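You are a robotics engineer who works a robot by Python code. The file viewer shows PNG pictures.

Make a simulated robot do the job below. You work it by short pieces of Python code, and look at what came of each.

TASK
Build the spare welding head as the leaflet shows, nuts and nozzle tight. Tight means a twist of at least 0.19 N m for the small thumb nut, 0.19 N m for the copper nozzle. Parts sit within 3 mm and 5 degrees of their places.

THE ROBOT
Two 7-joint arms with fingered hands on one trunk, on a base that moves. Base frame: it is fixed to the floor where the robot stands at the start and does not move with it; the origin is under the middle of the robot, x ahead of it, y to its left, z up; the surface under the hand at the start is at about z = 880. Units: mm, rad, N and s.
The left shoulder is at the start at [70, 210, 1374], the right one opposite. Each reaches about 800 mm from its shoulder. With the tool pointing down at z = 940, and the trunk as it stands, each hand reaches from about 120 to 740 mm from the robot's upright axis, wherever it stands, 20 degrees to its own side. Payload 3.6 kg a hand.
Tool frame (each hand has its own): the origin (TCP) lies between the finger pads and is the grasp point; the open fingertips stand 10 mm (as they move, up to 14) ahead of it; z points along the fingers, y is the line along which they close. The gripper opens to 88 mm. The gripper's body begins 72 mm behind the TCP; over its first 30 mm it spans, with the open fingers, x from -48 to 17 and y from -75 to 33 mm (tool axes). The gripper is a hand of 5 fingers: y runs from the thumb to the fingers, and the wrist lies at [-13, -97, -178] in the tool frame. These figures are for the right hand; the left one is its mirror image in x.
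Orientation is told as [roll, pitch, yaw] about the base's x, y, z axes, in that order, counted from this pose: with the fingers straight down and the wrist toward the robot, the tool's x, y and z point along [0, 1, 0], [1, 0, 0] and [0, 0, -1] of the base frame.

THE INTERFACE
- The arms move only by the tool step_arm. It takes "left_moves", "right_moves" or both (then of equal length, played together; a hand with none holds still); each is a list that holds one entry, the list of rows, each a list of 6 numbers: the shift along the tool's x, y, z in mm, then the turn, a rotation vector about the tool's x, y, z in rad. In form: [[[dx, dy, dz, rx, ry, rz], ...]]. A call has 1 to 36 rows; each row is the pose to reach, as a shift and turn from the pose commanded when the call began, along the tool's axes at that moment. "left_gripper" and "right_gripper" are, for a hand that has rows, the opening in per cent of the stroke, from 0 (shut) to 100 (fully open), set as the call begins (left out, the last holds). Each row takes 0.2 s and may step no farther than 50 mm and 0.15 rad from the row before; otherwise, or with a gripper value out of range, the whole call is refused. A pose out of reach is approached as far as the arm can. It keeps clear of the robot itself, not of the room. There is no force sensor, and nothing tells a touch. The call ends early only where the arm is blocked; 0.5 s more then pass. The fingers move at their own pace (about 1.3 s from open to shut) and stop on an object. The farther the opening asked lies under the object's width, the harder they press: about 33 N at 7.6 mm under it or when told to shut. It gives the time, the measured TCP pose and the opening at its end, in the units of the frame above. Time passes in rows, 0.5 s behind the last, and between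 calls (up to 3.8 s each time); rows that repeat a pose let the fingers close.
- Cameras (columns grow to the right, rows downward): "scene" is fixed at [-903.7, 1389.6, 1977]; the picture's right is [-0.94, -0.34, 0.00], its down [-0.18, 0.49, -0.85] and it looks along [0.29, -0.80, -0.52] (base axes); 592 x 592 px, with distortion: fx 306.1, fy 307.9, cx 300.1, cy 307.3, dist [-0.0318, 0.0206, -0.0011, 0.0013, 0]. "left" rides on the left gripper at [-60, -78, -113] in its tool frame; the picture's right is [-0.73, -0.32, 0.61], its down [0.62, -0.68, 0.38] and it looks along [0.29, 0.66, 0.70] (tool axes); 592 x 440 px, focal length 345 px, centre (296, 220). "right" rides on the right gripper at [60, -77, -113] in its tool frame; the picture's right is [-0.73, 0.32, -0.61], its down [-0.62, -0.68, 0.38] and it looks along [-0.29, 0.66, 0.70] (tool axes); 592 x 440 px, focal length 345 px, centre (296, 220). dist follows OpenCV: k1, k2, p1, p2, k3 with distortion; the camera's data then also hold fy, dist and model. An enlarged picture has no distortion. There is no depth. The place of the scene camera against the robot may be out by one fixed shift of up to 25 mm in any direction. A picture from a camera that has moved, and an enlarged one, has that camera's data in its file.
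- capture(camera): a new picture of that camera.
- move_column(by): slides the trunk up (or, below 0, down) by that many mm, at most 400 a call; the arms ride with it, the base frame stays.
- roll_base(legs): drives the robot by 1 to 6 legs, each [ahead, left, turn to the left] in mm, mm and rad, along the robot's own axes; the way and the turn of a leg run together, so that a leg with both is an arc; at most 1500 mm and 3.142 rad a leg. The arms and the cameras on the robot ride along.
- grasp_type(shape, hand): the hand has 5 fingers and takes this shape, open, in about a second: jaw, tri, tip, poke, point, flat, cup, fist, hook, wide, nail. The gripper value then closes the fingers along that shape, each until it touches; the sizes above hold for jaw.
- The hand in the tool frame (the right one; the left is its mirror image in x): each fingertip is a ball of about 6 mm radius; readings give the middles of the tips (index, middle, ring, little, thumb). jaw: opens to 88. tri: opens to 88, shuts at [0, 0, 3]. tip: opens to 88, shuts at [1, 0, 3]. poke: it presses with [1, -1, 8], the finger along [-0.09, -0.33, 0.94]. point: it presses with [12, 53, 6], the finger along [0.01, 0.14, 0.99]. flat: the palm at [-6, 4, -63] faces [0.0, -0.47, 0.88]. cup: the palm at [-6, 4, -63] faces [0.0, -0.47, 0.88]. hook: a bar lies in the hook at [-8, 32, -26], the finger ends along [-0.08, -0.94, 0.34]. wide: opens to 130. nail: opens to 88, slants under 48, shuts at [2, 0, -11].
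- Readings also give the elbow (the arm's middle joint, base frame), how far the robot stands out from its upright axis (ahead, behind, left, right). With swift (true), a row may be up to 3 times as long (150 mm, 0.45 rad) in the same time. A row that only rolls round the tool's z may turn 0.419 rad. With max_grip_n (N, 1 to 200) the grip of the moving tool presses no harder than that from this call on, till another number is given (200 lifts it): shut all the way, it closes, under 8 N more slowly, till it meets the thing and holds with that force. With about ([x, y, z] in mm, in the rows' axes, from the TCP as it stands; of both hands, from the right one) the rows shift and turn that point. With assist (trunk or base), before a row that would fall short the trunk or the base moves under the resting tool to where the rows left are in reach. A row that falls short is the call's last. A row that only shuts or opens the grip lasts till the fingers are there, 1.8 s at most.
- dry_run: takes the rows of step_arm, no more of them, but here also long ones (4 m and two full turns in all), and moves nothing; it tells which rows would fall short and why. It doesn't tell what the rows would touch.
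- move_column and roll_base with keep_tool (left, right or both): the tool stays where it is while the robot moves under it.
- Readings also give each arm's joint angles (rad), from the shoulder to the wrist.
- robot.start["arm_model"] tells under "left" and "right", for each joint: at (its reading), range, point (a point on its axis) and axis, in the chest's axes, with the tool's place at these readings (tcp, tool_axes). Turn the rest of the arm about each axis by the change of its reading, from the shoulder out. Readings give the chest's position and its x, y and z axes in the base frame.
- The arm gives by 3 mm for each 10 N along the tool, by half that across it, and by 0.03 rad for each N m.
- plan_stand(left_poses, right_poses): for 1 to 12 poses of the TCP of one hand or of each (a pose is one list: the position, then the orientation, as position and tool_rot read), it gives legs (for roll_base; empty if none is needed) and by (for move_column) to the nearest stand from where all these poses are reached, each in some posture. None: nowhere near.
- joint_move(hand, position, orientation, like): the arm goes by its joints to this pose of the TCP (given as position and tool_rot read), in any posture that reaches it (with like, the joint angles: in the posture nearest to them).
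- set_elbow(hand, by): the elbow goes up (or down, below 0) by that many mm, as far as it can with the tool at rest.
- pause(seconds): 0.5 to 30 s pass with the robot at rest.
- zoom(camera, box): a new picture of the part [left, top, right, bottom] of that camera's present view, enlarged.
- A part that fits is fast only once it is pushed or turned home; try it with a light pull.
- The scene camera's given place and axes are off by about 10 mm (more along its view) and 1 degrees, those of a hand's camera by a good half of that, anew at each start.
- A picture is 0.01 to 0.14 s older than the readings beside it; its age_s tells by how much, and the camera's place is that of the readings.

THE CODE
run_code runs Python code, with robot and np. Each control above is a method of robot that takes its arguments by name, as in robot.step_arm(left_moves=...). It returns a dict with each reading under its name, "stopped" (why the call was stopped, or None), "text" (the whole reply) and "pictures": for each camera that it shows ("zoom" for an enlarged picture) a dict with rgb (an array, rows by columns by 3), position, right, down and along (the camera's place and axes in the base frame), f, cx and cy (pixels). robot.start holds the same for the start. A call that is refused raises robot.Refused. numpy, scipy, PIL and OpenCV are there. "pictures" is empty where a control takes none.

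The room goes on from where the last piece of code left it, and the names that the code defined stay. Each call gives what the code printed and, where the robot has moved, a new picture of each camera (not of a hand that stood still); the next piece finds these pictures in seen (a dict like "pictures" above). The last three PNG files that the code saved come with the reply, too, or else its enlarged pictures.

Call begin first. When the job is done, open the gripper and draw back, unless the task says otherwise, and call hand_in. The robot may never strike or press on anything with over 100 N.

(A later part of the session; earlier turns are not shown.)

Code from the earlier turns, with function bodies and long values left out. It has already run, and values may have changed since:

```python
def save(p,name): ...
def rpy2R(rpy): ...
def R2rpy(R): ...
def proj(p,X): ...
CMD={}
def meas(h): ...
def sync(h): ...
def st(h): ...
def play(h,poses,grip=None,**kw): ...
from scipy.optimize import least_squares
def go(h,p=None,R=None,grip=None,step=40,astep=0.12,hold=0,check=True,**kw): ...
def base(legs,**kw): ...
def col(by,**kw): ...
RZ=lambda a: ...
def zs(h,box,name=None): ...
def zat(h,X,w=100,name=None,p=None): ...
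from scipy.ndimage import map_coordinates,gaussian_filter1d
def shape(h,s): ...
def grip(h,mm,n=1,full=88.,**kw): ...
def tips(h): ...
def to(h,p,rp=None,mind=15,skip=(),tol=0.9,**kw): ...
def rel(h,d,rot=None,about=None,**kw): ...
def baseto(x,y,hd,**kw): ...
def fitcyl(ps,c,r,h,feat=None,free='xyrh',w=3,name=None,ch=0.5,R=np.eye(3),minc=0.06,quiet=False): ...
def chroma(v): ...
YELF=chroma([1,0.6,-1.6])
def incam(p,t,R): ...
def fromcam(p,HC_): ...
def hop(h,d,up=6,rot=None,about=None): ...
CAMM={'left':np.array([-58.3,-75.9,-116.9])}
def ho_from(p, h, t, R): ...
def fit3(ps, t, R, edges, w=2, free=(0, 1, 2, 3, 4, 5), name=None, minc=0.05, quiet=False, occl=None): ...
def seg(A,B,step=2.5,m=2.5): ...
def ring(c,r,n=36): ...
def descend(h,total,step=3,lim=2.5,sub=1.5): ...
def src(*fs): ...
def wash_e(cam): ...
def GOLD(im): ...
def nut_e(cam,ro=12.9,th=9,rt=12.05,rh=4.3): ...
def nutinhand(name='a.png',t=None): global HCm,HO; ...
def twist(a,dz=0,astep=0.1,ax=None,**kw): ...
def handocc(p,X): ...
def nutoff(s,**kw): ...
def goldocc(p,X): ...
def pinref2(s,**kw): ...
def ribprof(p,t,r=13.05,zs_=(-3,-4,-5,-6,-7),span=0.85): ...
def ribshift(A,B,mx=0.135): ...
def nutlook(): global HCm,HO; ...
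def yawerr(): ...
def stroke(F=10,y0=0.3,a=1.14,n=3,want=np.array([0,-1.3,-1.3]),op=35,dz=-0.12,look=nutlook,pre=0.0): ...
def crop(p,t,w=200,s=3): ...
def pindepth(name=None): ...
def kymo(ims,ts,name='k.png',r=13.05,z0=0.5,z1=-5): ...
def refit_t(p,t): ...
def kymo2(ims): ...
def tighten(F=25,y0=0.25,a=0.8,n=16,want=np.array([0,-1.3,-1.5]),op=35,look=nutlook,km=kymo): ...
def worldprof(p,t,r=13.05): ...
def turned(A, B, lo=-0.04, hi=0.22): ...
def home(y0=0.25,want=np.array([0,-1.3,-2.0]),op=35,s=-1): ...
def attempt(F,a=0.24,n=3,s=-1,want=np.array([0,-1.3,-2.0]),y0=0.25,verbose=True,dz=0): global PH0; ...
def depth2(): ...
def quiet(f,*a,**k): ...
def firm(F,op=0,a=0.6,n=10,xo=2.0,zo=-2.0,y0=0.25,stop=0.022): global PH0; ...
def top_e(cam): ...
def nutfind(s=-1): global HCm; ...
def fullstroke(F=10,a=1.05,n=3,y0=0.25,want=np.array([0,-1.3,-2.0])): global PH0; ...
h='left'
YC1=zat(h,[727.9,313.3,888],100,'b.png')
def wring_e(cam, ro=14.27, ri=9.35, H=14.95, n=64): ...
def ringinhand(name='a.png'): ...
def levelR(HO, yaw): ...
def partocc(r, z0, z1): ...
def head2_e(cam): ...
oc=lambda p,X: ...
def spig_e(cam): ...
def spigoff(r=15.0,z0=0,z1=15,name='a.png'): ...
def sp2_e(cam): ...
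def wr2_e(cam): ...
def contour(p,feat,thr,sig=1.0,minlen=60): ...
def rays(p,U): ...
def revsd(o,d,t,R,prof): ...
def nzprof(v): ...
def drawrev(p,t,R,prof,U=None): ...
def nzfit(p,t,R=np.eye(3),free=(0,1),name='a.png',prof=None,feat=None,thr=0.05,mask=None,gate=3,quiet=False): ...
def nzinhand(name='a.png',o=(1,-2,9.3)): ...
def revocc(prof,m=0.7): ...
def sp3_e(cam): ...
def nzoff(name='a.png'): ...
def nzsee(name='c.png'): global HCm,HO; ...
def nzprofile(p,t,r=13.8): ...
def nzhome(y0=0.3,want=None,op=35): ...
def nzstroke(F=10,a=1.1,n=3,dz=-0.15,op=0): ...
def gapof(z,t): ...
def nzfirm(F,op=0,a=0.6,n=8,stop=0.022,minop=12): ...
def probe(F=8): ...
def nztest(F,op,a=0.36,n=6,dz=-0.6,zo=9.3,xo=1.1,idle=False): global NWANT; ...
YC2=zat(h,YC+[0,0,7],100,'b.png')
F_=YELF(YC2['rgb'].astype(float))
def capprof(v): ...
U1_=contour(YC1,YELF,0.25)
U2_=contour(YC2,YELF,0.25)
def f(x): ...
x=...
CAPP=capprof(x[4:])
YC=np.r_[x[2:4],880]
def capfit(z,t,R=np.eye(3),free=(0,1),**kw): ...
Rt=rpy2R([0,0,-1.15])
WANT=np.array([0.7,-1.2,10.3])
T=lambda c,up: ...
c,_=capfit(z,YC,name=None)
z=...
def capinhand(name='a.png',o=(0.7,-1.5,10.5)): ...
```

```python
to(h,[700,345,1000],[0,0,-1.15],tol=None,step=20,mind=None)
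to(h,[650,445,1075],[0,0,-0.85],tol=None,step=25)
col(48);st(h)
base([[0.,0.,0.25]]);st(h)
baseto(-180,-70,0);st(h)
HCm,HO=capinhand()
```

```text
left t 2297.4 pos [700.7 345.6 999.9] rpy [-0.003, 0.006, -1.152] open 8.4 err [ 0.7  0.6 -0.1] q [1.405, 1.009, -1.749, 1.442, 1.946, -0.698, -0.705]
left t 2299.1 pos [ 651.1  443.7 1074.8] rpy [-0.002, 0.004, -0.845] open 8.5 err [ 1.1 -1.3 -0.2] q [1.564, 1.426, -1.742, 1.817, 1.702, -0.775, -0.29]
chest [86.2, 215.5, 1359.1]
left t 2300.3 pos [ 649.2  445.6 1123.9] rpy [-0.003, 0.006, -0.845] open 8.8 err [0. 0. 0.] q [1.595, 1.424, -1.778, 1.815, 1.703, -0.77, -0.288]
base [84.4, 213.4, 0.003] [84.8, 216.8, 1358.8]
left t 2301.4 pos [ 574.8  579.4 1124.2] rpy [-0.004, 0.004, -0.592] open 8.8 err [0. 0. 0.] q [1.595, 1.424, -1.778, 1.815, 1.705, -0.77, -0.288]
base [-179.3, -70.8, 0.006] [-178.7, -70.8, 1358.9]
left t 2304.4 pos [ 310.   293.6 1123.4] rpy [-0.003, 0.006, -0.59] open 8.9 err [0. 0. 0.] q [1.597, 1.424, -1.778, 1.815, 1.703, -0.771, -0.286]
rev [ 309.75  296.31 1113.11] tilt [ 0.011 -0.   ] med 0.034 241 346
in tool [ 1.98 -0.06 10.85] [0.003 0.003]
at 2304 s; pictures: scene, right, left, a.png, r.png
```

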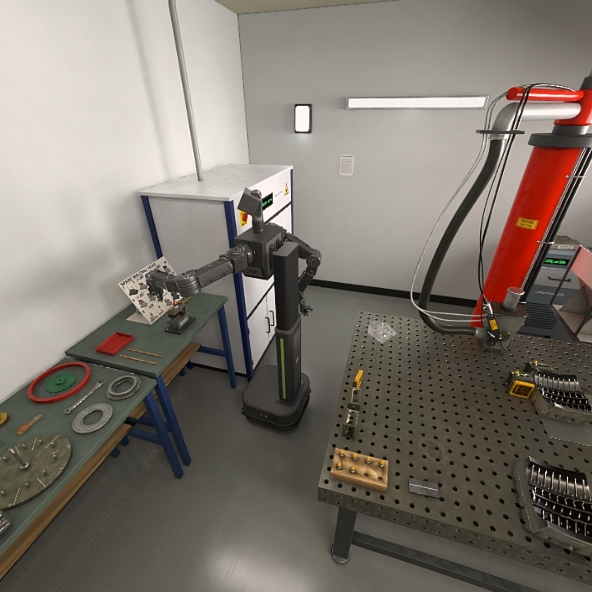

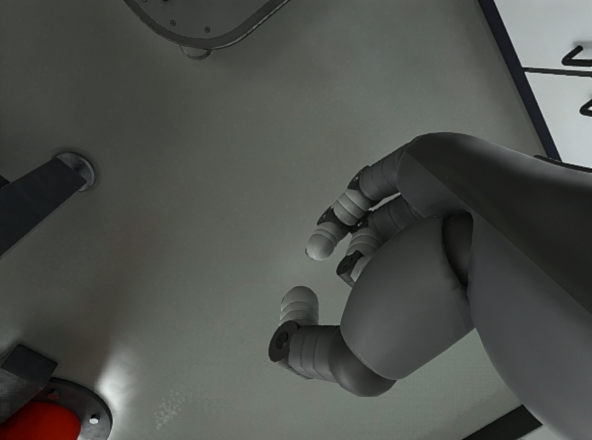

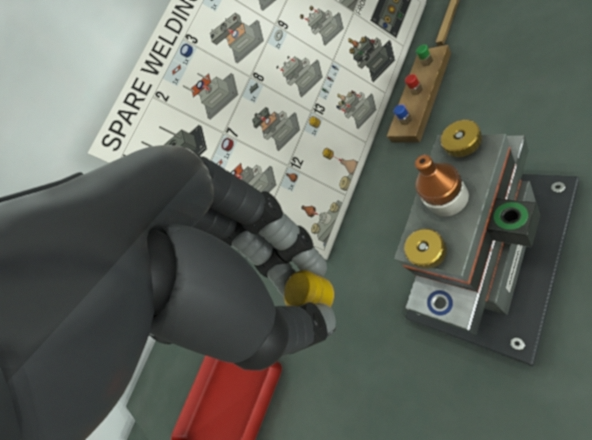

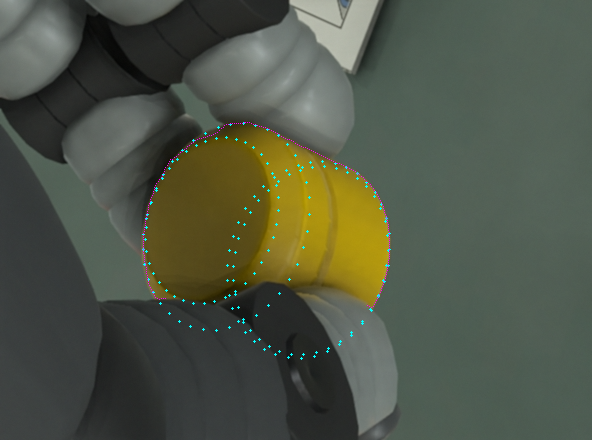

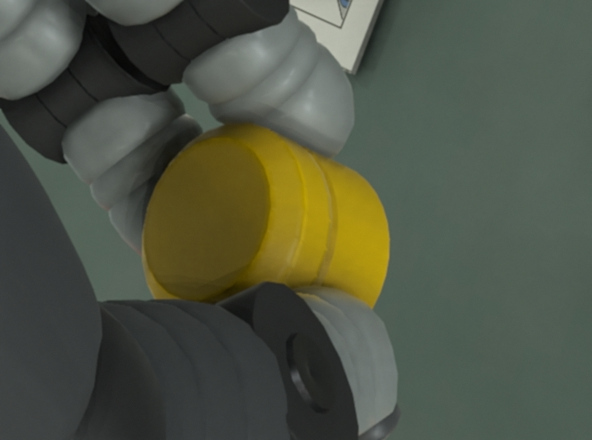

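```python
Rt=levelR(HO,-0.1);print(R2rpy(Rt))
Pt=np.array([317.3,197.2,1062.1+14])-Rt@HO[0]
to(h,[Pt[0],Pt[1],1120],Rt,mind=None,tol=None,step=25,astep=0.1)
to(h,Pt,Rt,mind=None,tol=0.9,step=10)
HCm,HO=capinhand('c.png')
def capoff(name='a.png'):
    oc=lambda p,X:revocc(CAPP,1.0)(p,X)|handocc(p,X)
    z=zs(h,[270,205,560,420])
    t,R=fit3([z],[317.2,197.6,1012.3],RZ(0.082),head2_e,w=2.5,free=(0,1),occl=oc,quiet=True)
    t,R=fit3([z],t,R,head2_e,w=1.2,free=(0,1,2),occl=oc,name='b.png')
    z2=zat(h,[317.2,197.6,1050],120)
    def mask(p,U):
        tc,Rc=fromcam(p,HCm);return revsd(p['position'],rays(p,U),tc,Rc,CAPP)[0]>0.8
    tn,Rn=nzfit(z2,t+[0.15,-0.45,14.7],free=(0,1),mask=mask,name=name,gate=2)
    tn2,_=nzfit(z2,tn,free=(0,1,2),mask=mask,name=None,gate=1)
    tp,Rp=fromcam(z2,HCm);d=tp-tn-[0,0,35.1];print('off',d.round(2),'free',(tp-tn2-[0,0,35.1]).round(2),'tilt',Rp[:2,2].round(3));return d
d=capoff()
```

```text
[ 0.003 -0.003 -0.1  ]
left t 2305.8 pos [ 317.6  196.7 1120.4] rpy [0.004, -0.002, -0.101] open 8.9 err [0.474 1.503 0.4  ] q [1.546, 1.234, -1.752, 2.112, 0.918, -0.983, 0.99]
left t 2308.6 pos [ 317.9  194.5 1087.5] rpy [0.001, -0.001, -0.093] open 8.8 err [ 0.774 -0.697  0.556] q [1.499, 1.204, -1.812, 2.079, 0.819, -0.92, 1.063]
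rev [ 318.48  197.01 1078.5 ] tilt [-0.008 -0.049] med 0.053 233 658
in tool [ 1.66 -1.21  9.84] [-0.049 -0.003]
fit3 [ 318.01  198.29 1014.14] rot [0.    0.    0.082] med 0.127 137
rev [ 319.13  198.27 1028.84] tilt [0. 0.] med 0.112 368 528
rev [ 319.75  198.67 1027.35] tilt [0. 0.] med 0.074 368 528
off [-0.65 -1.26 14.56] free [-1.27 -1.66 16.05] tilt [-0.008 -0.049]
at 2309 s; pictures: scene, left, r.png, b.png, a.png
```

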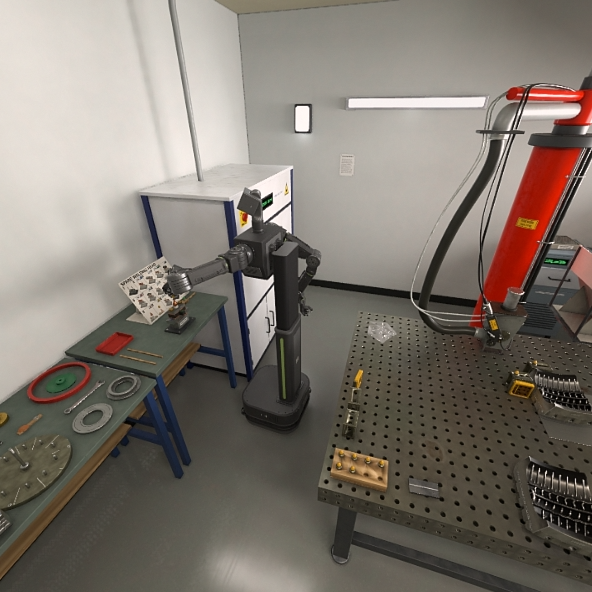

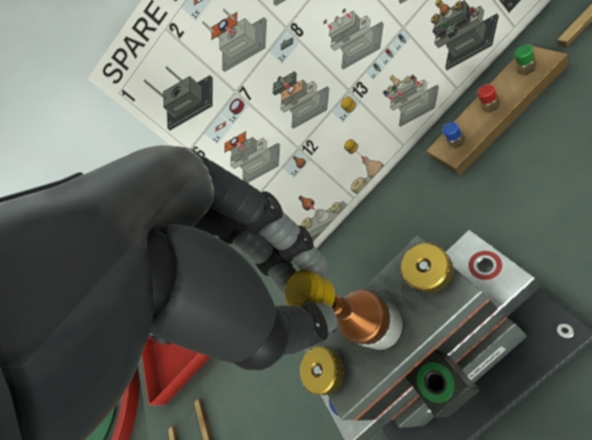

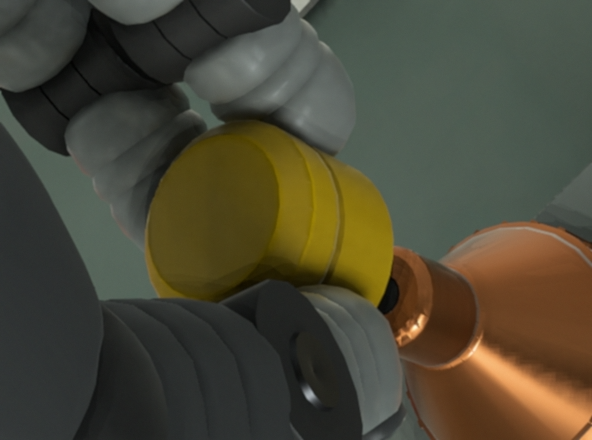

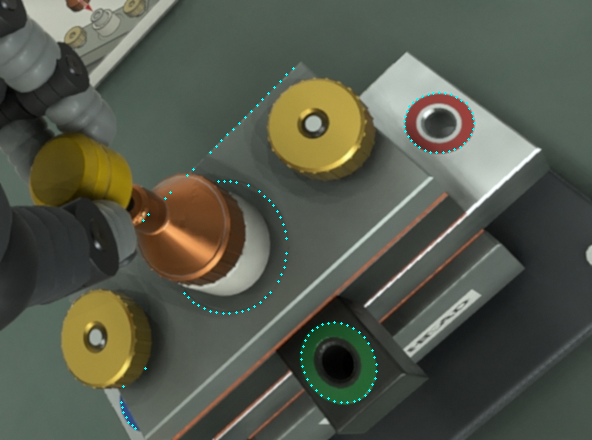

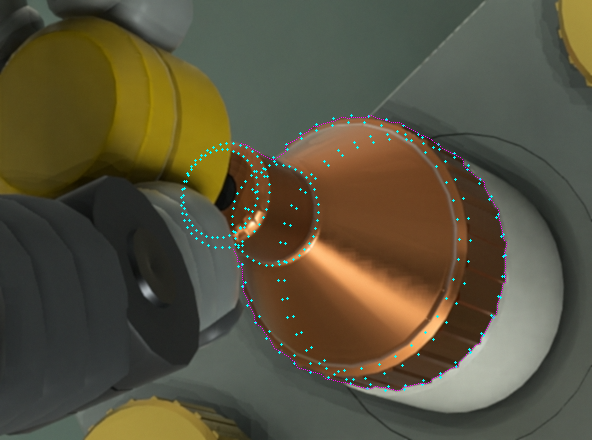

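```python
YEL2=chroma([-0.6,1.6,-1.6])
def capfit(z,t,R=np.eye(3),free=(0,1),**kw): return nzfit(z,t,R,free=free,prof=CAPP,feat=YEL2,thr=0.08,**kw)
def cap_e(cam):
    u=cam[:2]/np.linalg.norm(cam[:2]);E=[]
    P,T=ring((0,0,14.75),7.25,60);k=(P[:,:2]@u)>0;E.append((P[k],T[k],None,0.7))
    P,T=ring((0,0,12.9),8.9,72);k=(P[:,:2]@u)<-1.5;E.append((P[k],T[k],YEL2,1))
    P,T=ring((0,0,0.3),8.95,72);k=(P[:,:2]@u)>1.5;E.append((P[k],T[k],YEL2,1))
    al=np.arccos(9/np.linalg.norm(cam[:2]))
    for s in (1,-1):
        d=RZ(s*al)@np.r_[u,0];E.append(seg(d*9.02+[0,0,1],d*9.02+[0,0,12],0.8,0)+(YEL2,1))
    return E
def capinhand(name='a.png',o=(1.5,-0.5,10.7),fz=False):
    P_,R_=meas(h);z=zs(h,[255,245,375,334]);Pc=z['position']-z['R']@CAMM[h]
    t,R=capfit(z,Pc+z['R']@o,np.eye(3),free=(0,1,2,3,4) if fz else (0,1,3,4),name=name)
    ho=ho_from(z,h,t,R);print('in tool',ho[0].round(2),ho[1][:2,2].round(3));return incam(z,t,R),ho
HCm,HO=capinhand('c.png',fz=True);HCm,HO=capinhand('c.png')
d=capoff()
rel(h,[-d[0],-d[1],2.5-d[2]],step=3);st(h)
HCm,HO=capinhand('c.png',fz=True);HCm,HO=capinhand('c.png')
d=capoff()
```

```text
rev [ 319.31  197.68 1077.15] tilt [-0.015 -0.063] med 0.079 242 350
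in tool [ 2.39 -0.45 11.19] [-0.064 -0.008]
rev [ 319.17  197.58 1077.64] tilt [-0.047 -0.082] med 0.08 245 356
in tool [ 2.28 -0.58 10.7 ] [-0.085 -0.038]
fit3 [ 317.98  198.3  1014.21] rot [0.    0.    0.082] med 0.111 140
rev [ 319.1   198.26 1028.91] tilt [0. 0.] med 0.114 369 538
rev [ 319.75  198.67 1027.37] tilt [0. 0.] med 0.073 369 538
off [ 0.07 -0.68 13.63] free [-0.58 -1.09 15.17] tilt [-0.047 -0.082]
left t 2309.8 pos [ 317.5  195.7 1077.1] rpy [0.001, -0.001, -0.093] open 8.8 err [ 0.442 -0.173  1.29 ] q [1.473, 1.201, -1.817, 2.068, 0.789, -0.901, 1.077]
rev [ 317.28  199.37 1064.89] tilt [-0.016 -0.06 ] med 0.061 243 352
in tool [ 2.08 -0.45 10.95] [-0.061 -0.009]
rev [ 317.22  199.33 1065.14] tilt [-0.034 -0.071] med 0.064 245 354
in tool [ 2.04 -0.51 10.7 ] [-0.073 -0.026]
fit3 [ 317.31  199.01 1011.  ] rot [0.    0.    0.082] med 0.085 139
rev [ 318.67  199.37 1025.7 ] tilt [0. 0.] med 0.079 302 449
rev [ 318.62  199.35 1025.81] tilt [0. 0.] med 0.077 302 449
off [-1.45 -0.04  4.34] free [-1.4  -0.02  4.23] tilt [-0.034 -0.071]
at 2310 s; pictures: scene, left, c.png, b.png, a.png
```

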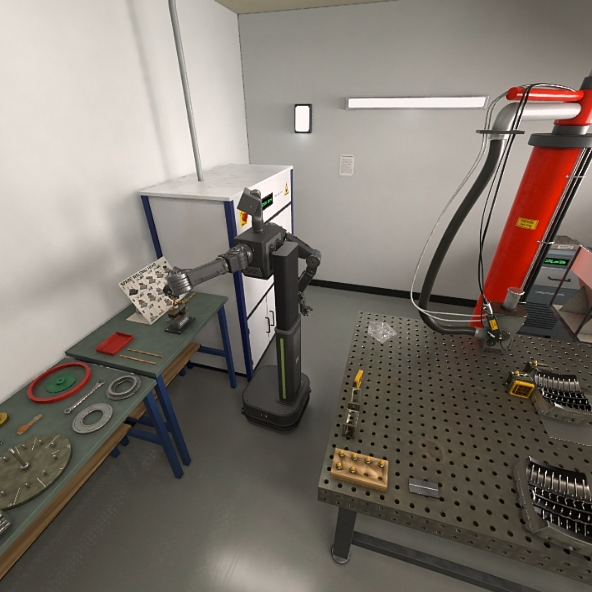

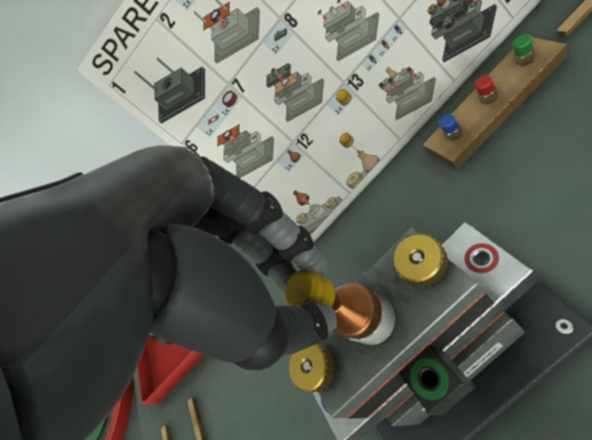

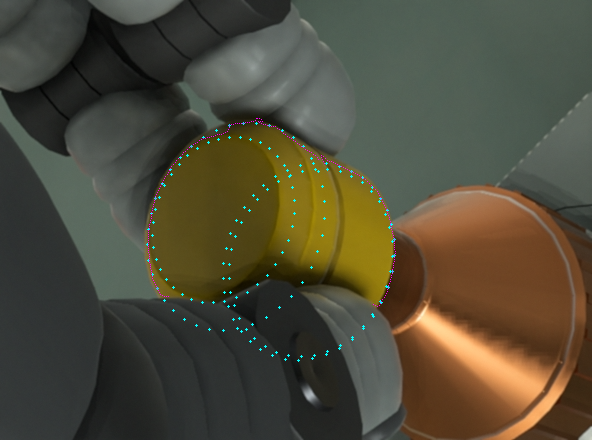

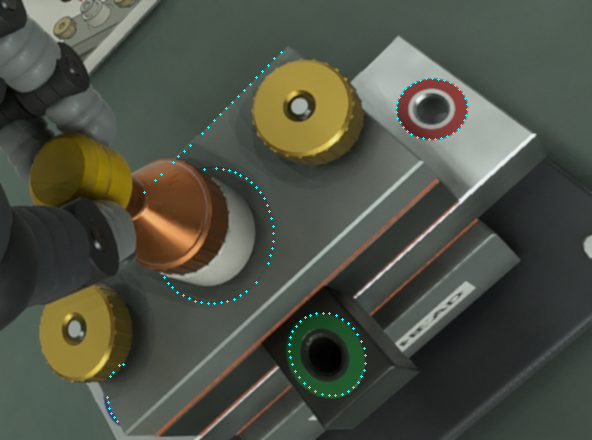

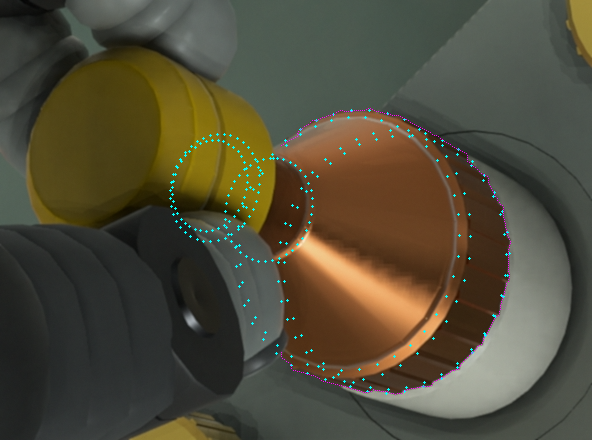

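```python
best=[]
u=YC2['position']-YC;a0=np.arctan2(u[1],u[0]);aa=a0+np.linspace(-0.8,0.8,40);zs_=np.arange(4,14,0.02);g=np.log(YC2['rgb'].astype(float).sum(2))
L=np.mean([map_coordinates(g,(proj(YC2,YC+np.c_[9.02*np.cos(b)+0*zs_,9.02*np.sin(b)+0*zs_,zs_])[:,::-1]-.5).T,order=1) for b in aa],0)
print([(float(a.round(1)),float(b.round(2))) for a,b in zip(zs_[::10],L[::10])])
rs=np.arange(5,9,0.02);L=np.mean([map_coordinates(g,(proj(YC2,YC+np.c_[rs*np.cos(b),rs*np.sin(b),14.8+0*rs])[:,::-1]-.5).T,order=1) for b in aa],0)
print([(float(a.round(1)),float(b.round(2))) for a,b in zip(rs[::10],L[::10])])
def cap_e(cam):
    u=cam[:2]/np.linalg.norm(cam[:2]);E=[]
    P,T=ring((0,0,14.8),7.0,72);E.append((P,T,None,1))
    P,T=ring((0,0,12.9),8.95,72);k=(P[:,:2]@u)<-1.5;E.append((P[k],T[k],YELF,1))
    P,T=ring((0,0,0.3),8.95,72);k=(P[:,:2]@u)>1.5;E.append((P[k],T[k],YEL2,1))
    al=np.arccos(9/np.linalg.norm(cam[:2]))
    for s in (1,-1):
        d=RZ(s*al)@np.r_[u,0];E.append(seg(d*9.02+[0,0,1],d*9.02+[0,0,12],0.8,0)+(YELF,1))
    return E
def capinhand(name='a.png',o=(1.8,-0.5,10.7)):
    P_,R_=meas(h);z=zs(h,[255,245,375,334]);Pc=z['position']-z['R']@CAMM[h]
    def oc(p,X):
        uv=proj(p,X);m=YELF(p['rgb'].astype(float))>0.25;return (uv[:,1]>278)
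    t,R=fit3([z],Pc+z['R']@o,np.eye(3),cap_e,w=1.6,free=(0,1,3,4),occl=oc,minc=0.02,quiet=True)
    t,R=fit3([z],t,R,cap_e,w=0.6,free=(0,1,2,3,4),occl=oc,minc=0.02,name=name)
    ho=ho_from(z,h,t,R);print('in tool',ho[0].round(2),ho[1][:2,2].round(3));return incam(z,t,R),ho
HCm,HO=capinhand('c.png');d=capoff()
```

```text
[(4.0, 5.41), (4.2, 5.42), (4.4, 5.42), (4.6, 5.42), (4.8, 5.43), (5.0, 5.43), (5.2, 5.43), (5.4, 5.43), (5.6, 5.43), (5.8, 5.44), (6.0, 5.44), (6.2, 5.44), (6.4, 5.44), (6.6, 5.45), (6.8, 5.45), (7.0, 5.45), (7.2, 5.45), (7.4, 5.46), (7.6, 5.46), (7.8, 5.46), (8.0, 5.51), (8.2, 5.65), (8.4, 5.75), (8.6, 5.77), (8.8, 5.76), (9.0, 5.71), (9.2, 5.59), (9.4, 5.51), (9.6, 5.49), (9.8, 5.49), (10.0, 5.48), (10.2, 5.48), (10.4, 5.48), (10.6, 5.48), (10.8, 5.48), (11.0, 5.48), (11.2, 5.49), (11.4, 5.49), (11.6, 5.49), (11.8, 5.49), (12.0, 5.49), (12.2, 5.49), (12.4, 5.51), (12.6, 5.54), (12.8, 5.62), (13.0, 5.73), (13.2, 5.79), (13.4, 5.82), (13.6, 5.85), (13.8, 5.88)]
[(5.0, 5.8), (5.2, 5.8), (5.4, 5.8), (5.6, 5.8), (5.8, 5.81), (6.0, 5.81), (6.2, 5.81), (6.4, 5.83), (6.6, 5.89), (6.8, 5.89), (7.0, 5.87), (7.2, 5.89), (7.4, 5.93), (7.6, 5.95), (7.8, 5.93), (8.0, 5.93), (8.2, 5.93), (8.4, 5.93), (8.6, 5.93), (8.8, 5.93)]
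fit3 [ 315.71  198.29 1066.95] rot [0.016 0.051 0.   ] med 0.075 112
in tool [ 0.86 -1.91  8.89] [-0.01   0.054]
fit3 [ 317.32  199.01 1010.95] rot [0.    0.    0.082] med 0.093 140
rev [ 318.7   199.38 1025.65] tilt [0. 0.] med 0.076 301 446
rev [ 318.62  199.34 1025.82] tilt [0. 0.] med 0.076 300 446
off [-2.99 -1.09  6.2 ] free [-2.91 -1.06  6.03] tilt [ 0.051 -0.016]
at 2310 s; pictures: c.png, b.png, a.png
```

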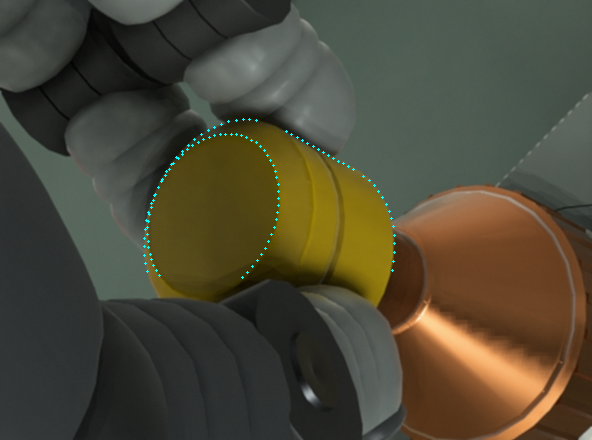

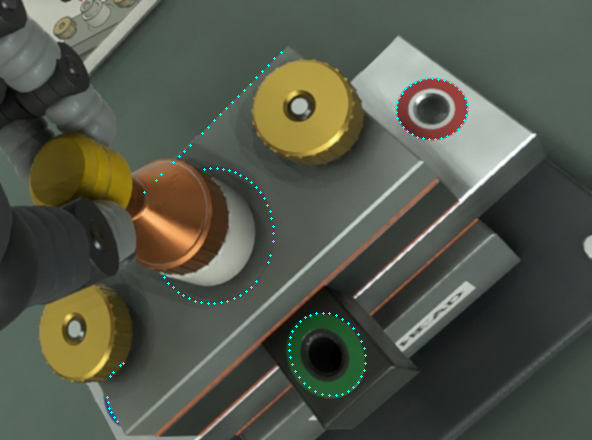

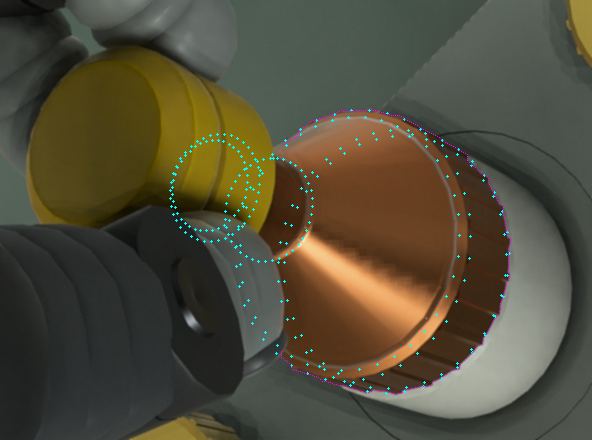

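```python
Rt=levelR(HO,-0.1);cur=CMD[h][0]+CMD[h][1]@HO[0]
go(h,cur+[2.9,1.05,-3.0]-Rt@HO[0],Rt,check=False,step=1.5,astep=0.02);st(h)
HCm,HO=capinhand('c.png',o=(0.9,-1.8,9.0));d=capoff()
```

```text
left t 2310.9 pos [ 320.1  199.1 1071.4] rpy [-0.009, -0.053, -0.096] open 8.8 err [ 0.581  2.017 -1.504] q [1.44, 1.22, -1.812, 2.077, 0.7, -0.852, 1.129]
fit3 [ 318.62  198.28 1063.76] rot [-0.008  0.002 -0.   ] med 0.079 111
in tool [ 0.59 -1.85  9.08] [-0.001  0.054]
fit3 [ 317.1   197.33 1012.06] rot [0.    0.    0.082] med 0.105 135
rev [ 318.43  197.68 1026.76] tilt [0. 0.] med 0.063 321 488
rev [ 318.38  197.65 1026.87] tilt [0. 0.] med 0.064 321 488
off [0.19 0.6  1.89] free [0.24 0.62 1.79] tilt [0.002 0.008]
at 2311 s; pictures: scene, left, c.png, b.png, a.png
```

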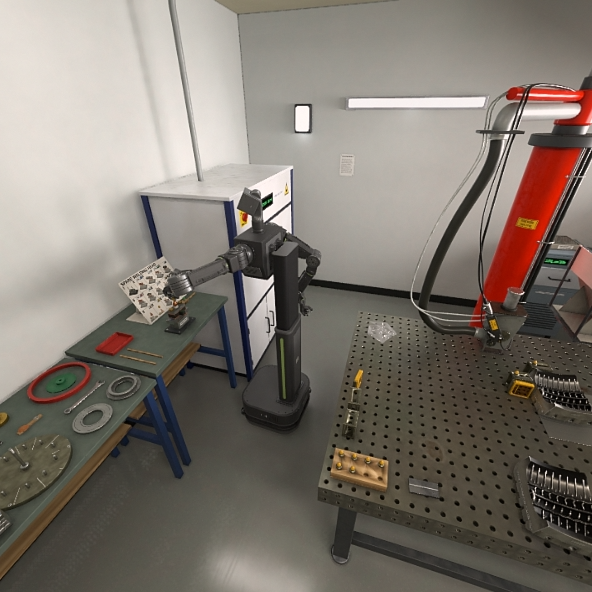

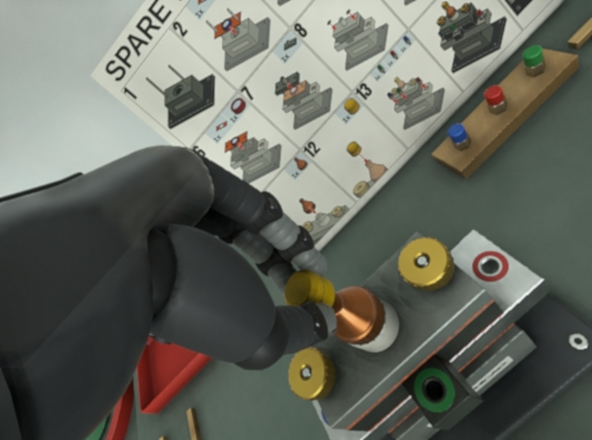

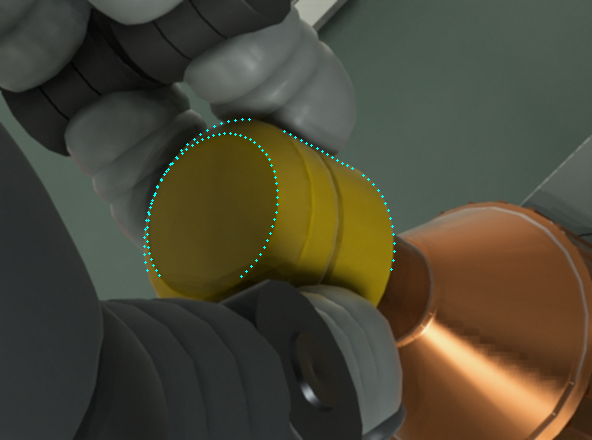

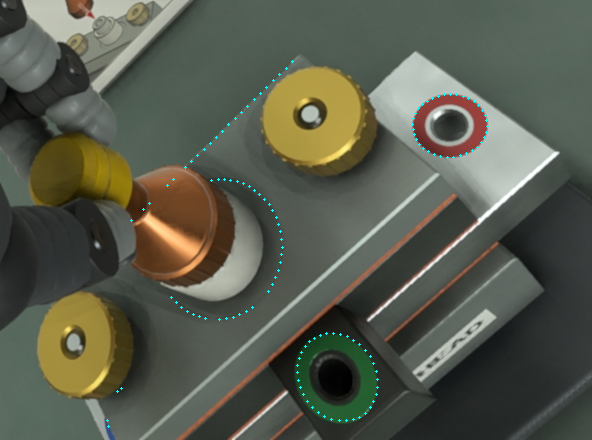

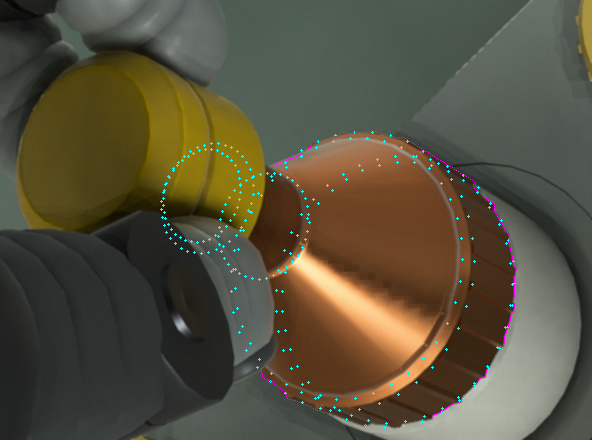

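```python
rel(h,[-0.4,-0.7,-1.0],step=1)
for i in range(3):
    ok=descend(h,2,step=2,sub=1)
    HCm,HO=capinhand('c.png',o=HO[0]);d=quiet(capoff);print('off',d.round(2),'tilt',(meas(h)[1]@HO[1])[:2,2].round(3))
    if HO[0][2]<7.6 or abs(HO[1][:2,2]-[0,0.054]).max()>0.09: break
```

```text
z 1071.6 err [1.2 1.7 1.7] drot [0.001 0.001 0.004] open 8.8
fit3 [ 319.51  196.94 1063.19] rot [-0.003  0.011 -0.   ] med 0.056 113
in tool [ 1.1  -1.51  9.27] [-0.005  0.064]
off [ 0.51 -0.27  0.71] tilt [0.011 0.003]
 z 1070.1 err [-0.6  1.6  2.2] drot [-0.001  0.001  0.004] open 9.4
fit3 [ 317.87  197.51 1061.95] rot [-0.021  0.027 -0.   ] med 0.056 115
in tool [ 1.11 -1.5   8.59] [0.013 0.078]
off [ 0.02 -0.33  0.07] tilt [0.027 0.021]
 z 1065.2 err [-0.2  0.8 -0.7] drot [0.001 0.001 0.004] open 9.4
fit3 [ 317.14  197.6  1056.23] rot [0.008 0.006 0.   ] med 0.075 112
in tool [ 0.6  -2.13  9.09] [-0.017  0.06 ]
off [-0.53 -0.61 -5.13] tilt [ 0.006 -0.008]
at 2314 s; pictures: scene, left, c.png, b.png, a.png
```

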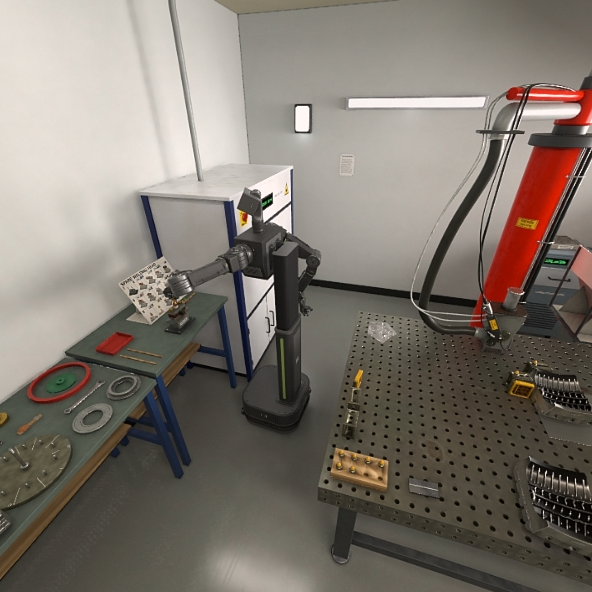

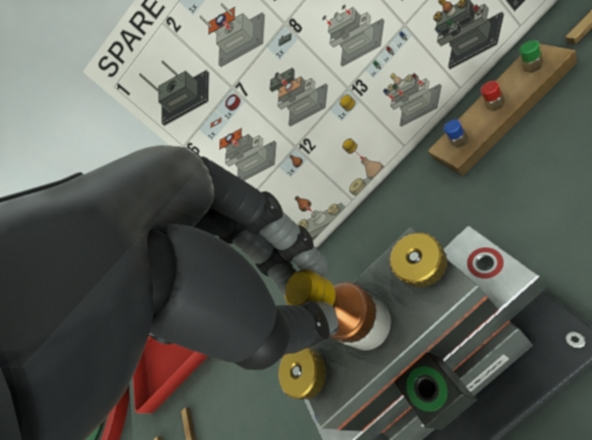

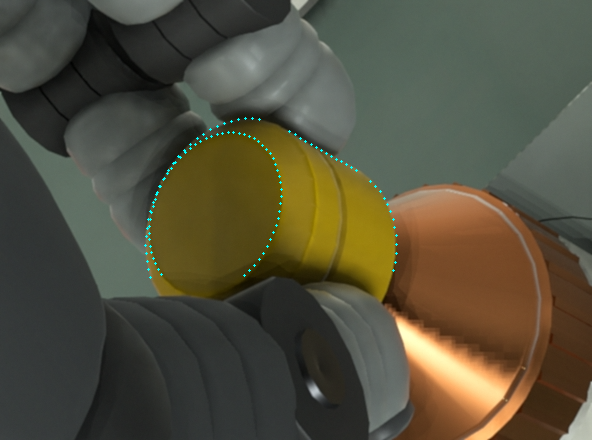

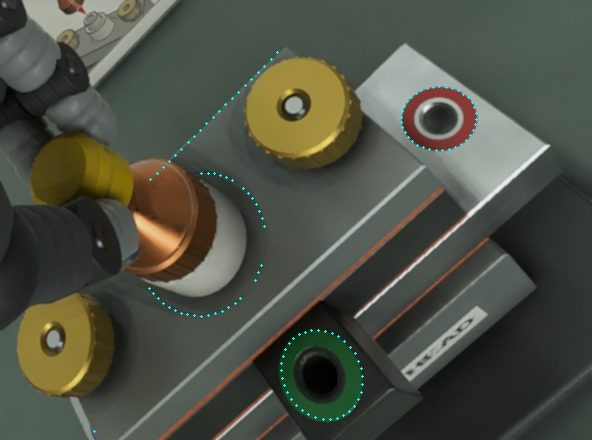

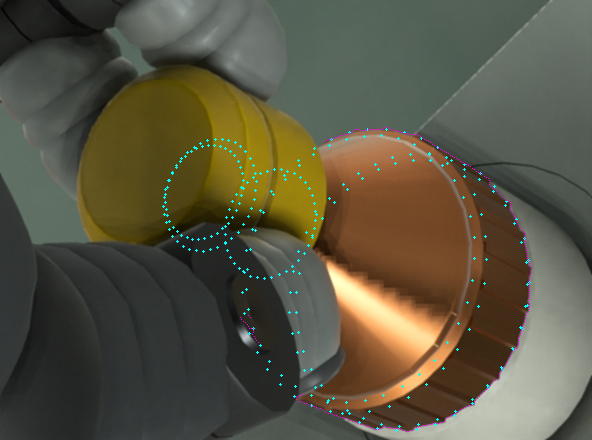

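```python
for i in range(4):
    ok=descend(h,2,step=2,sub=1)
    HCm,HO=capinhand('c.png',o=HO[0]);d=quiet(capoff);print('off',d.round(2),'tilt',(meas(h)[1]@HO[1])[:2,2].round(3))
    if HO[0][2]<7.3 or abs(HO[1][:2,2]-[0,0.054]).max()>0.09 or (meas(h)[0]-CMD[h][0])[2]>3: break
```

```text
z 1064.3 err [-0.3  0.4  0.4] drot [0.001 0.001 0.004] open 9.5
fit3 [ 318.23  197.58 1056.11] rot [0.028 0.008 0.   ] med 0.068 112
in tool [ 0.74 -2.44  8.79] [-0.036  0.064]
off [-0.63 -0.64 -5.57] tilt [ 0.008 -0.028]
 z 1062.6 err [0.7 0.8 0.7] drot [0.001 0.001 0.004] open 9.5
fit3 [ 317.73  196.9  1054.13] rot [0.022 0.011 0.   ] med 0.067 112
in tool [ 0.69 -2.    8.31] [-0.03   0.066]
off [-0.56 -0.64 -7.14] tilt [ 0.011 -0.022]
 z 1062.2 err [0.6 0.5 2.3] drot [0.001 0.001 0.004] open 9.4
fit3 [ 317.66  197.01 1054.07] rot [0.013 0.015 0.   ] med 0.07 111
in tool [ 1.11 -1.99  7.96] [-0.02   0.069]
off [-0.67 -0.7  -6.99] tilt [ 0.015 -0.013]
 z 1061.3 err [ 0.1 -0.4  3.4] drot [-0.    -0.003  0.007] open 9.5
fit3 [ 317.32  196.8  1053.58] rot [0.008 0.016 0.   ] med 0.076 114
in tool [ 1.03 -2.61  7.08] [-0.017  0.074]
off [-0.68 -0.78 -6.83] tilt [ 0.016 -0.008]
at 2317 s; pictures: scene, left, c.png, b.png, a.png
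```

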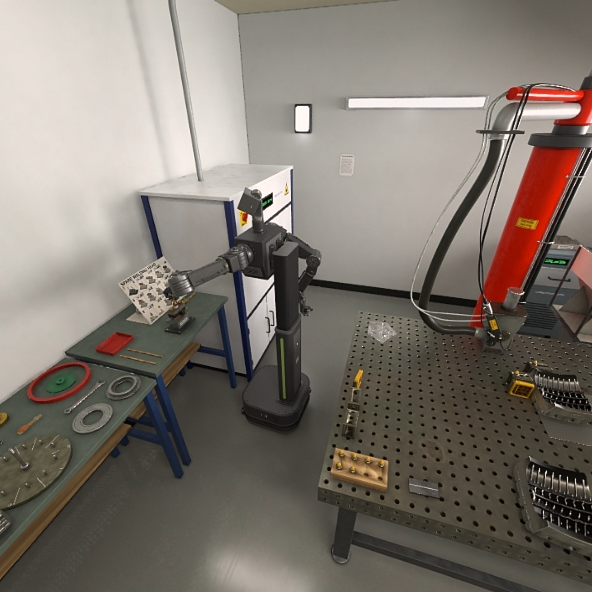

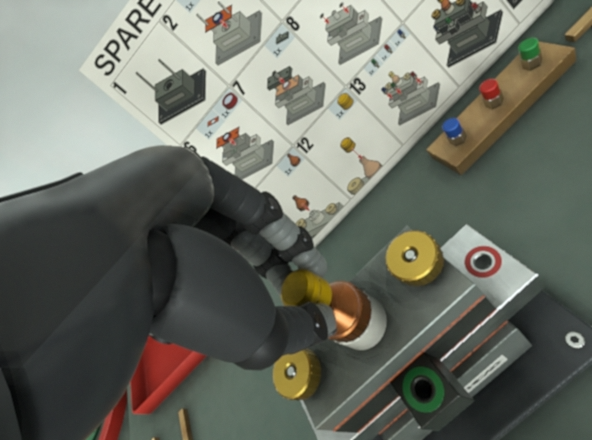

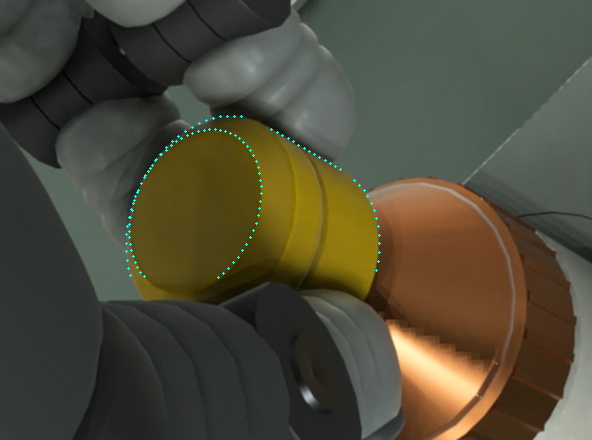

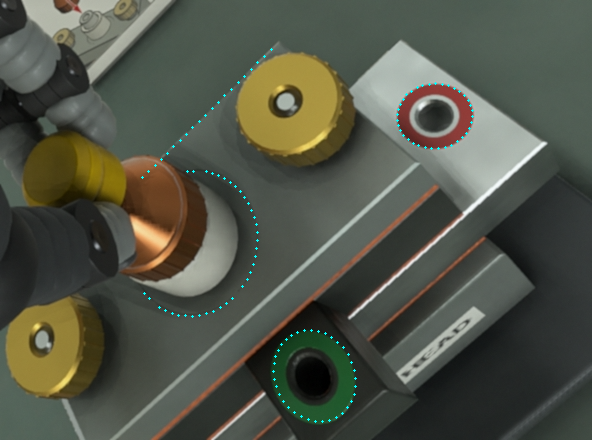

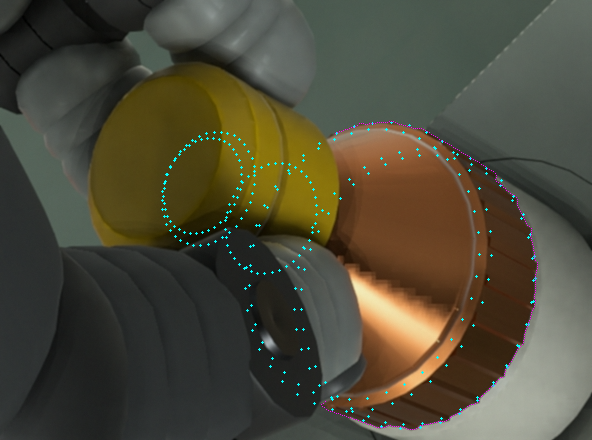

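```python
rel(h,[0,0,3],step=1.5)
grip(h,28,n=3,max_grip_n=200)
rel(h,[0,0,18],step=5);go(h,CMD[h][0]+[0,0,6],rpy2R([0,0,-0.1]),check=False);st(h)
def capseat(name='a.png'):
    z=zat(h,[317.3,197.3,1050],120)
    tc,Rc=capfit(z,[317.3,197.2,1053.6],free=(0,1),name=None,quiet=True,gate=4)
    tc,Rc=fit3([z],tc,np.eye(3),cap_e,w=0.7,free=(0,1,3,4),minc=0.02,name='c.png',occl=handocc)
    def mask(p,U): return revsd(p['position'],rays(p,U),tc,Rc,CAPP)[0]>0.8
    tn,Rn=nzfit(z,[317.3,197.2,1027.0],free=(0,1),mask=mask,name=name,gate=3)
    d=tc-tn;v=tc-z['position'];s=-(d[:2]@v[:2])/(v[:2]@v[:2]);d=d+s*v;print('cap bottom over nozzle bottom',d.round(2));save(z['rgb'],'r.png');return d
d=capseat()
```

```text
left t 2321.1 pos [ 321.   198.9 1083.9] rpy [-0.003, -0.002, -0.094] open 26.6 err [ 1.881  2.517 -1.004] q [1.473, 1.203, -1.787, 2.065, 0.82, -0.913, 1.051]
fit3 [ 317.23  197.92 1053.6 ] rot [-0.003  0.029 -0.   ] med 0.04 124
rev [ 317.25  198.21 1027.  ] tilt [0. 0.] med 0.099 294 360
cap bottom over nozzle bottom [ 0.13 -0.19 26.32]
at 2321 s; pictures: scene, left, c.png, a.png, r.png
```

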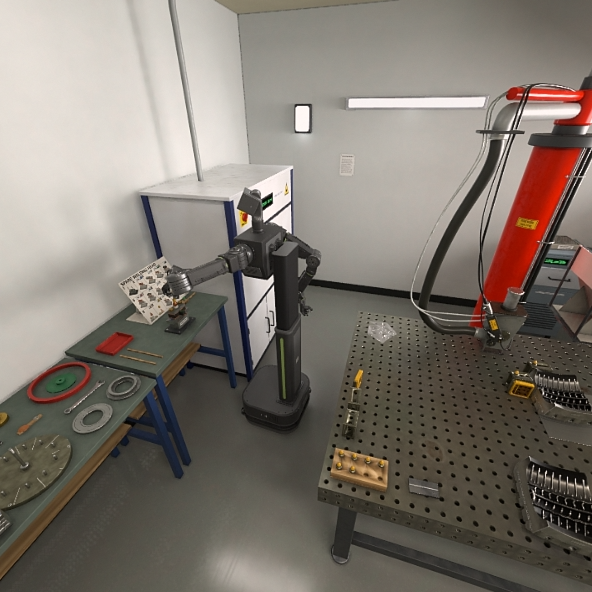

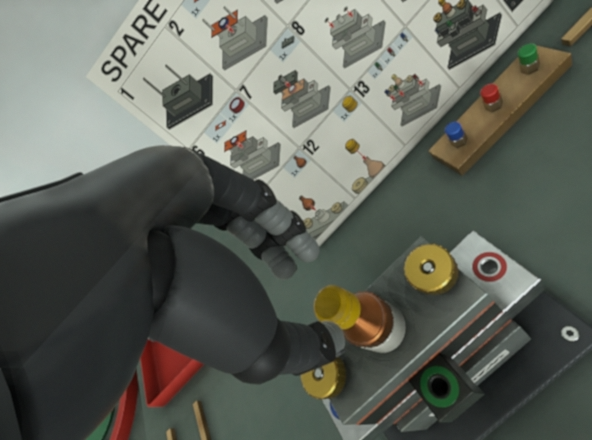

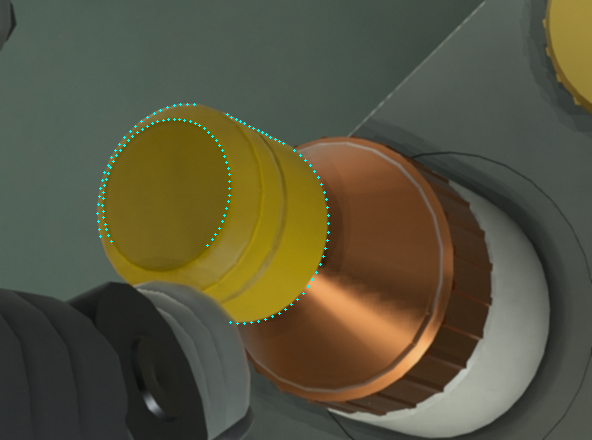

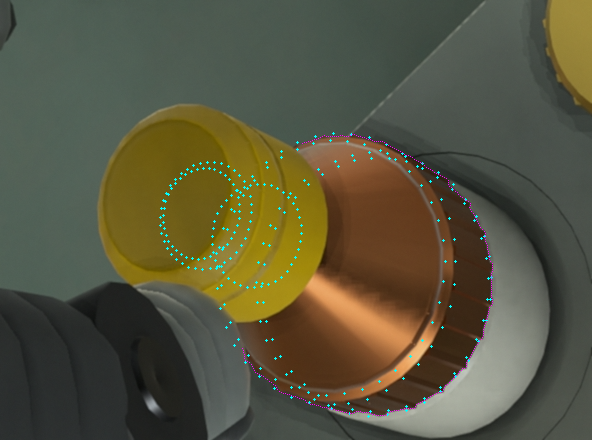

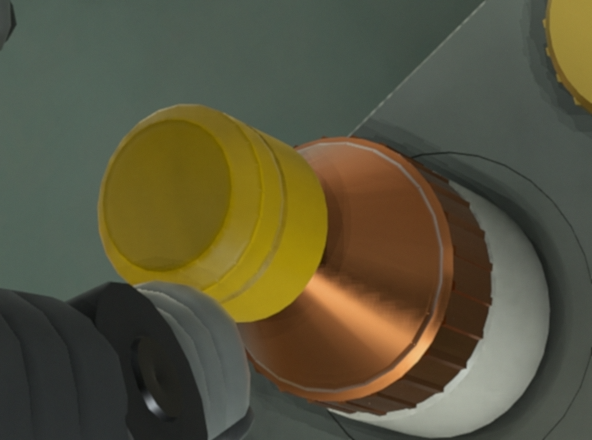

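```python
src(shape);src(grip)
rel(h,[0,0,25],step=12)
shape(h,'poke');sync(h);st(h);print(tips(h).tolist())
Rt=rpy2R([0,0,-0.1]);PK=np.array([-1,-1,8.])
to(h,np.array([317.3,197.6,1068.2+8])-Rt@PK,Rt,mind=None,step=8,tol=0.8);print(tips(h).tolist())
z=zat(h,[317.3,197.3,1065],140,'a.png')
```

```text
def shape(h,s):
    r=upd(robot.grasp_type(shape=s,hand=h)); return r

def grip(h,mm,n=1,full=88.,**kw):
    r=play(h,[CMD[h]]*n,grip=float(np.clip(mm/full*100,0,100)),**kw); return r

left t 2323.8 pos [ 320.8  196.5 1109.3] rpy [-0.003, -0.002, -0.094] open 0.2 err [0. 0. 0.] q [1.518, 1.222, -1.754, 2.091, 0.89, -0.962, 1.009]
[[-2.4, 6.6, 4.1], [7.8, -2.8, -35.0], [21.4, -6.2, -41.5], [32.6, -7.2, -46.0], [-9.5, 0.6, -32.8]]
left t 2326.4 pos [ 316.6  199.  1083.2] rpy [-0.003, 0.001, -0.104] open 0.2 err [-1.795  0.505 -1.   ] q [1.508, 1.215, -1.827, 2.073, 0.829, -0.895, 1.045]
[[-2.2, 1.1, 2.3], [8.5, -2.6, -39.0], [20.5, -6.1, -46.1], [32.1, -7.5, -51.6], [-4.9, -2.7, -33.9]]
at 2326 s; pictures: scene, left, a.png
```

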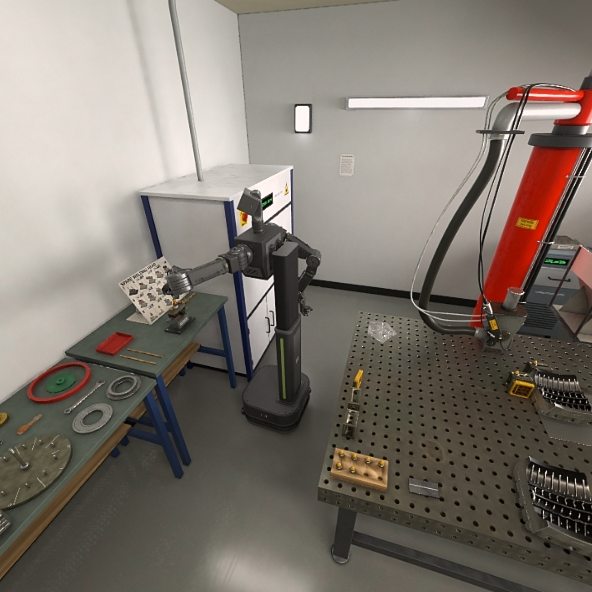

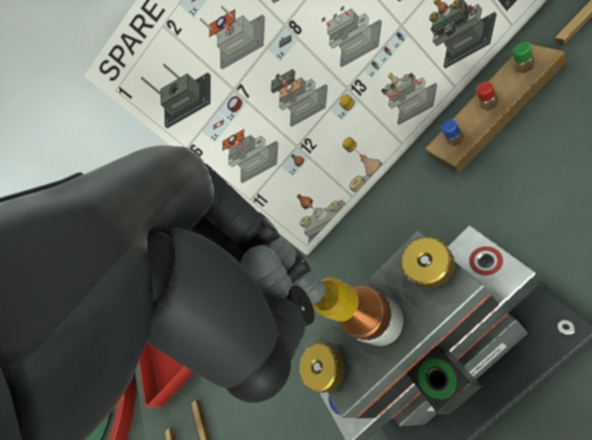

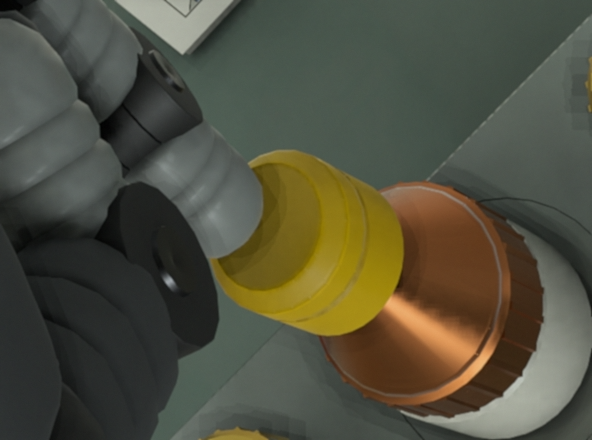

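```python
rel(h,[-0.8,0.8,-5],step=2)
for i in range(6):
    rel(h,[0,0,-2],step=1);p_,R_=meas(h);print('z %.1f'%p_[2],(p_-CMD[h][0]).round(1),tips(h)[0],'tip bottom %.1f'%((p_+R_@tips(h)[0])[2]-6))
    if (p_-CMD[h][0])[2]>5 or abs(tips(h)[0][1])>5: break
z=zat(h,[317.3,197.3,1065],140,'b.png')
rel(h,[0,0,25],step=5);st(h)
d=capseat()
```

```text
z 1078.6 [-0.9  0.3  1.4] [-1.9  0.5  2.8] tip bottom 1069.8
z 1078.1 [-0.7  0.5  2.9] [-2.4 -0.2  2.5] tip bottom 1069.6
z 1077.2 [ 0.1 -0.7  4. ] [-1.8 -1.6  1.8] tip bottom 1069.4
z 1076.8 [1.1 0.  5.6] [-2.7 -5.2  0.7] tip bottom 1070.1
left t 2332.6 pos [ 317.3  198.2 1095.2] rpy [-0.006, -0.001, -0.102] open 0.2 err [-0.295 -1.095 -1.   ] q [1.522, 1.229, -1.801, 2.089, 0.864, -0.922, 1.021]
fit3 [ 317.55  197.69 1053.6 ] rot [-0.007  0.029 -0.   ] med 0.076 144
rev [ 317.29  197.83 1027.  ] tilt [0. 0.] med 0.077 287 433
cap bottom over nozzle bottom [ 0.13 -0.22 26.84]
at 2333 s; pictures: scene, left, c.png, a.png, r.png
```

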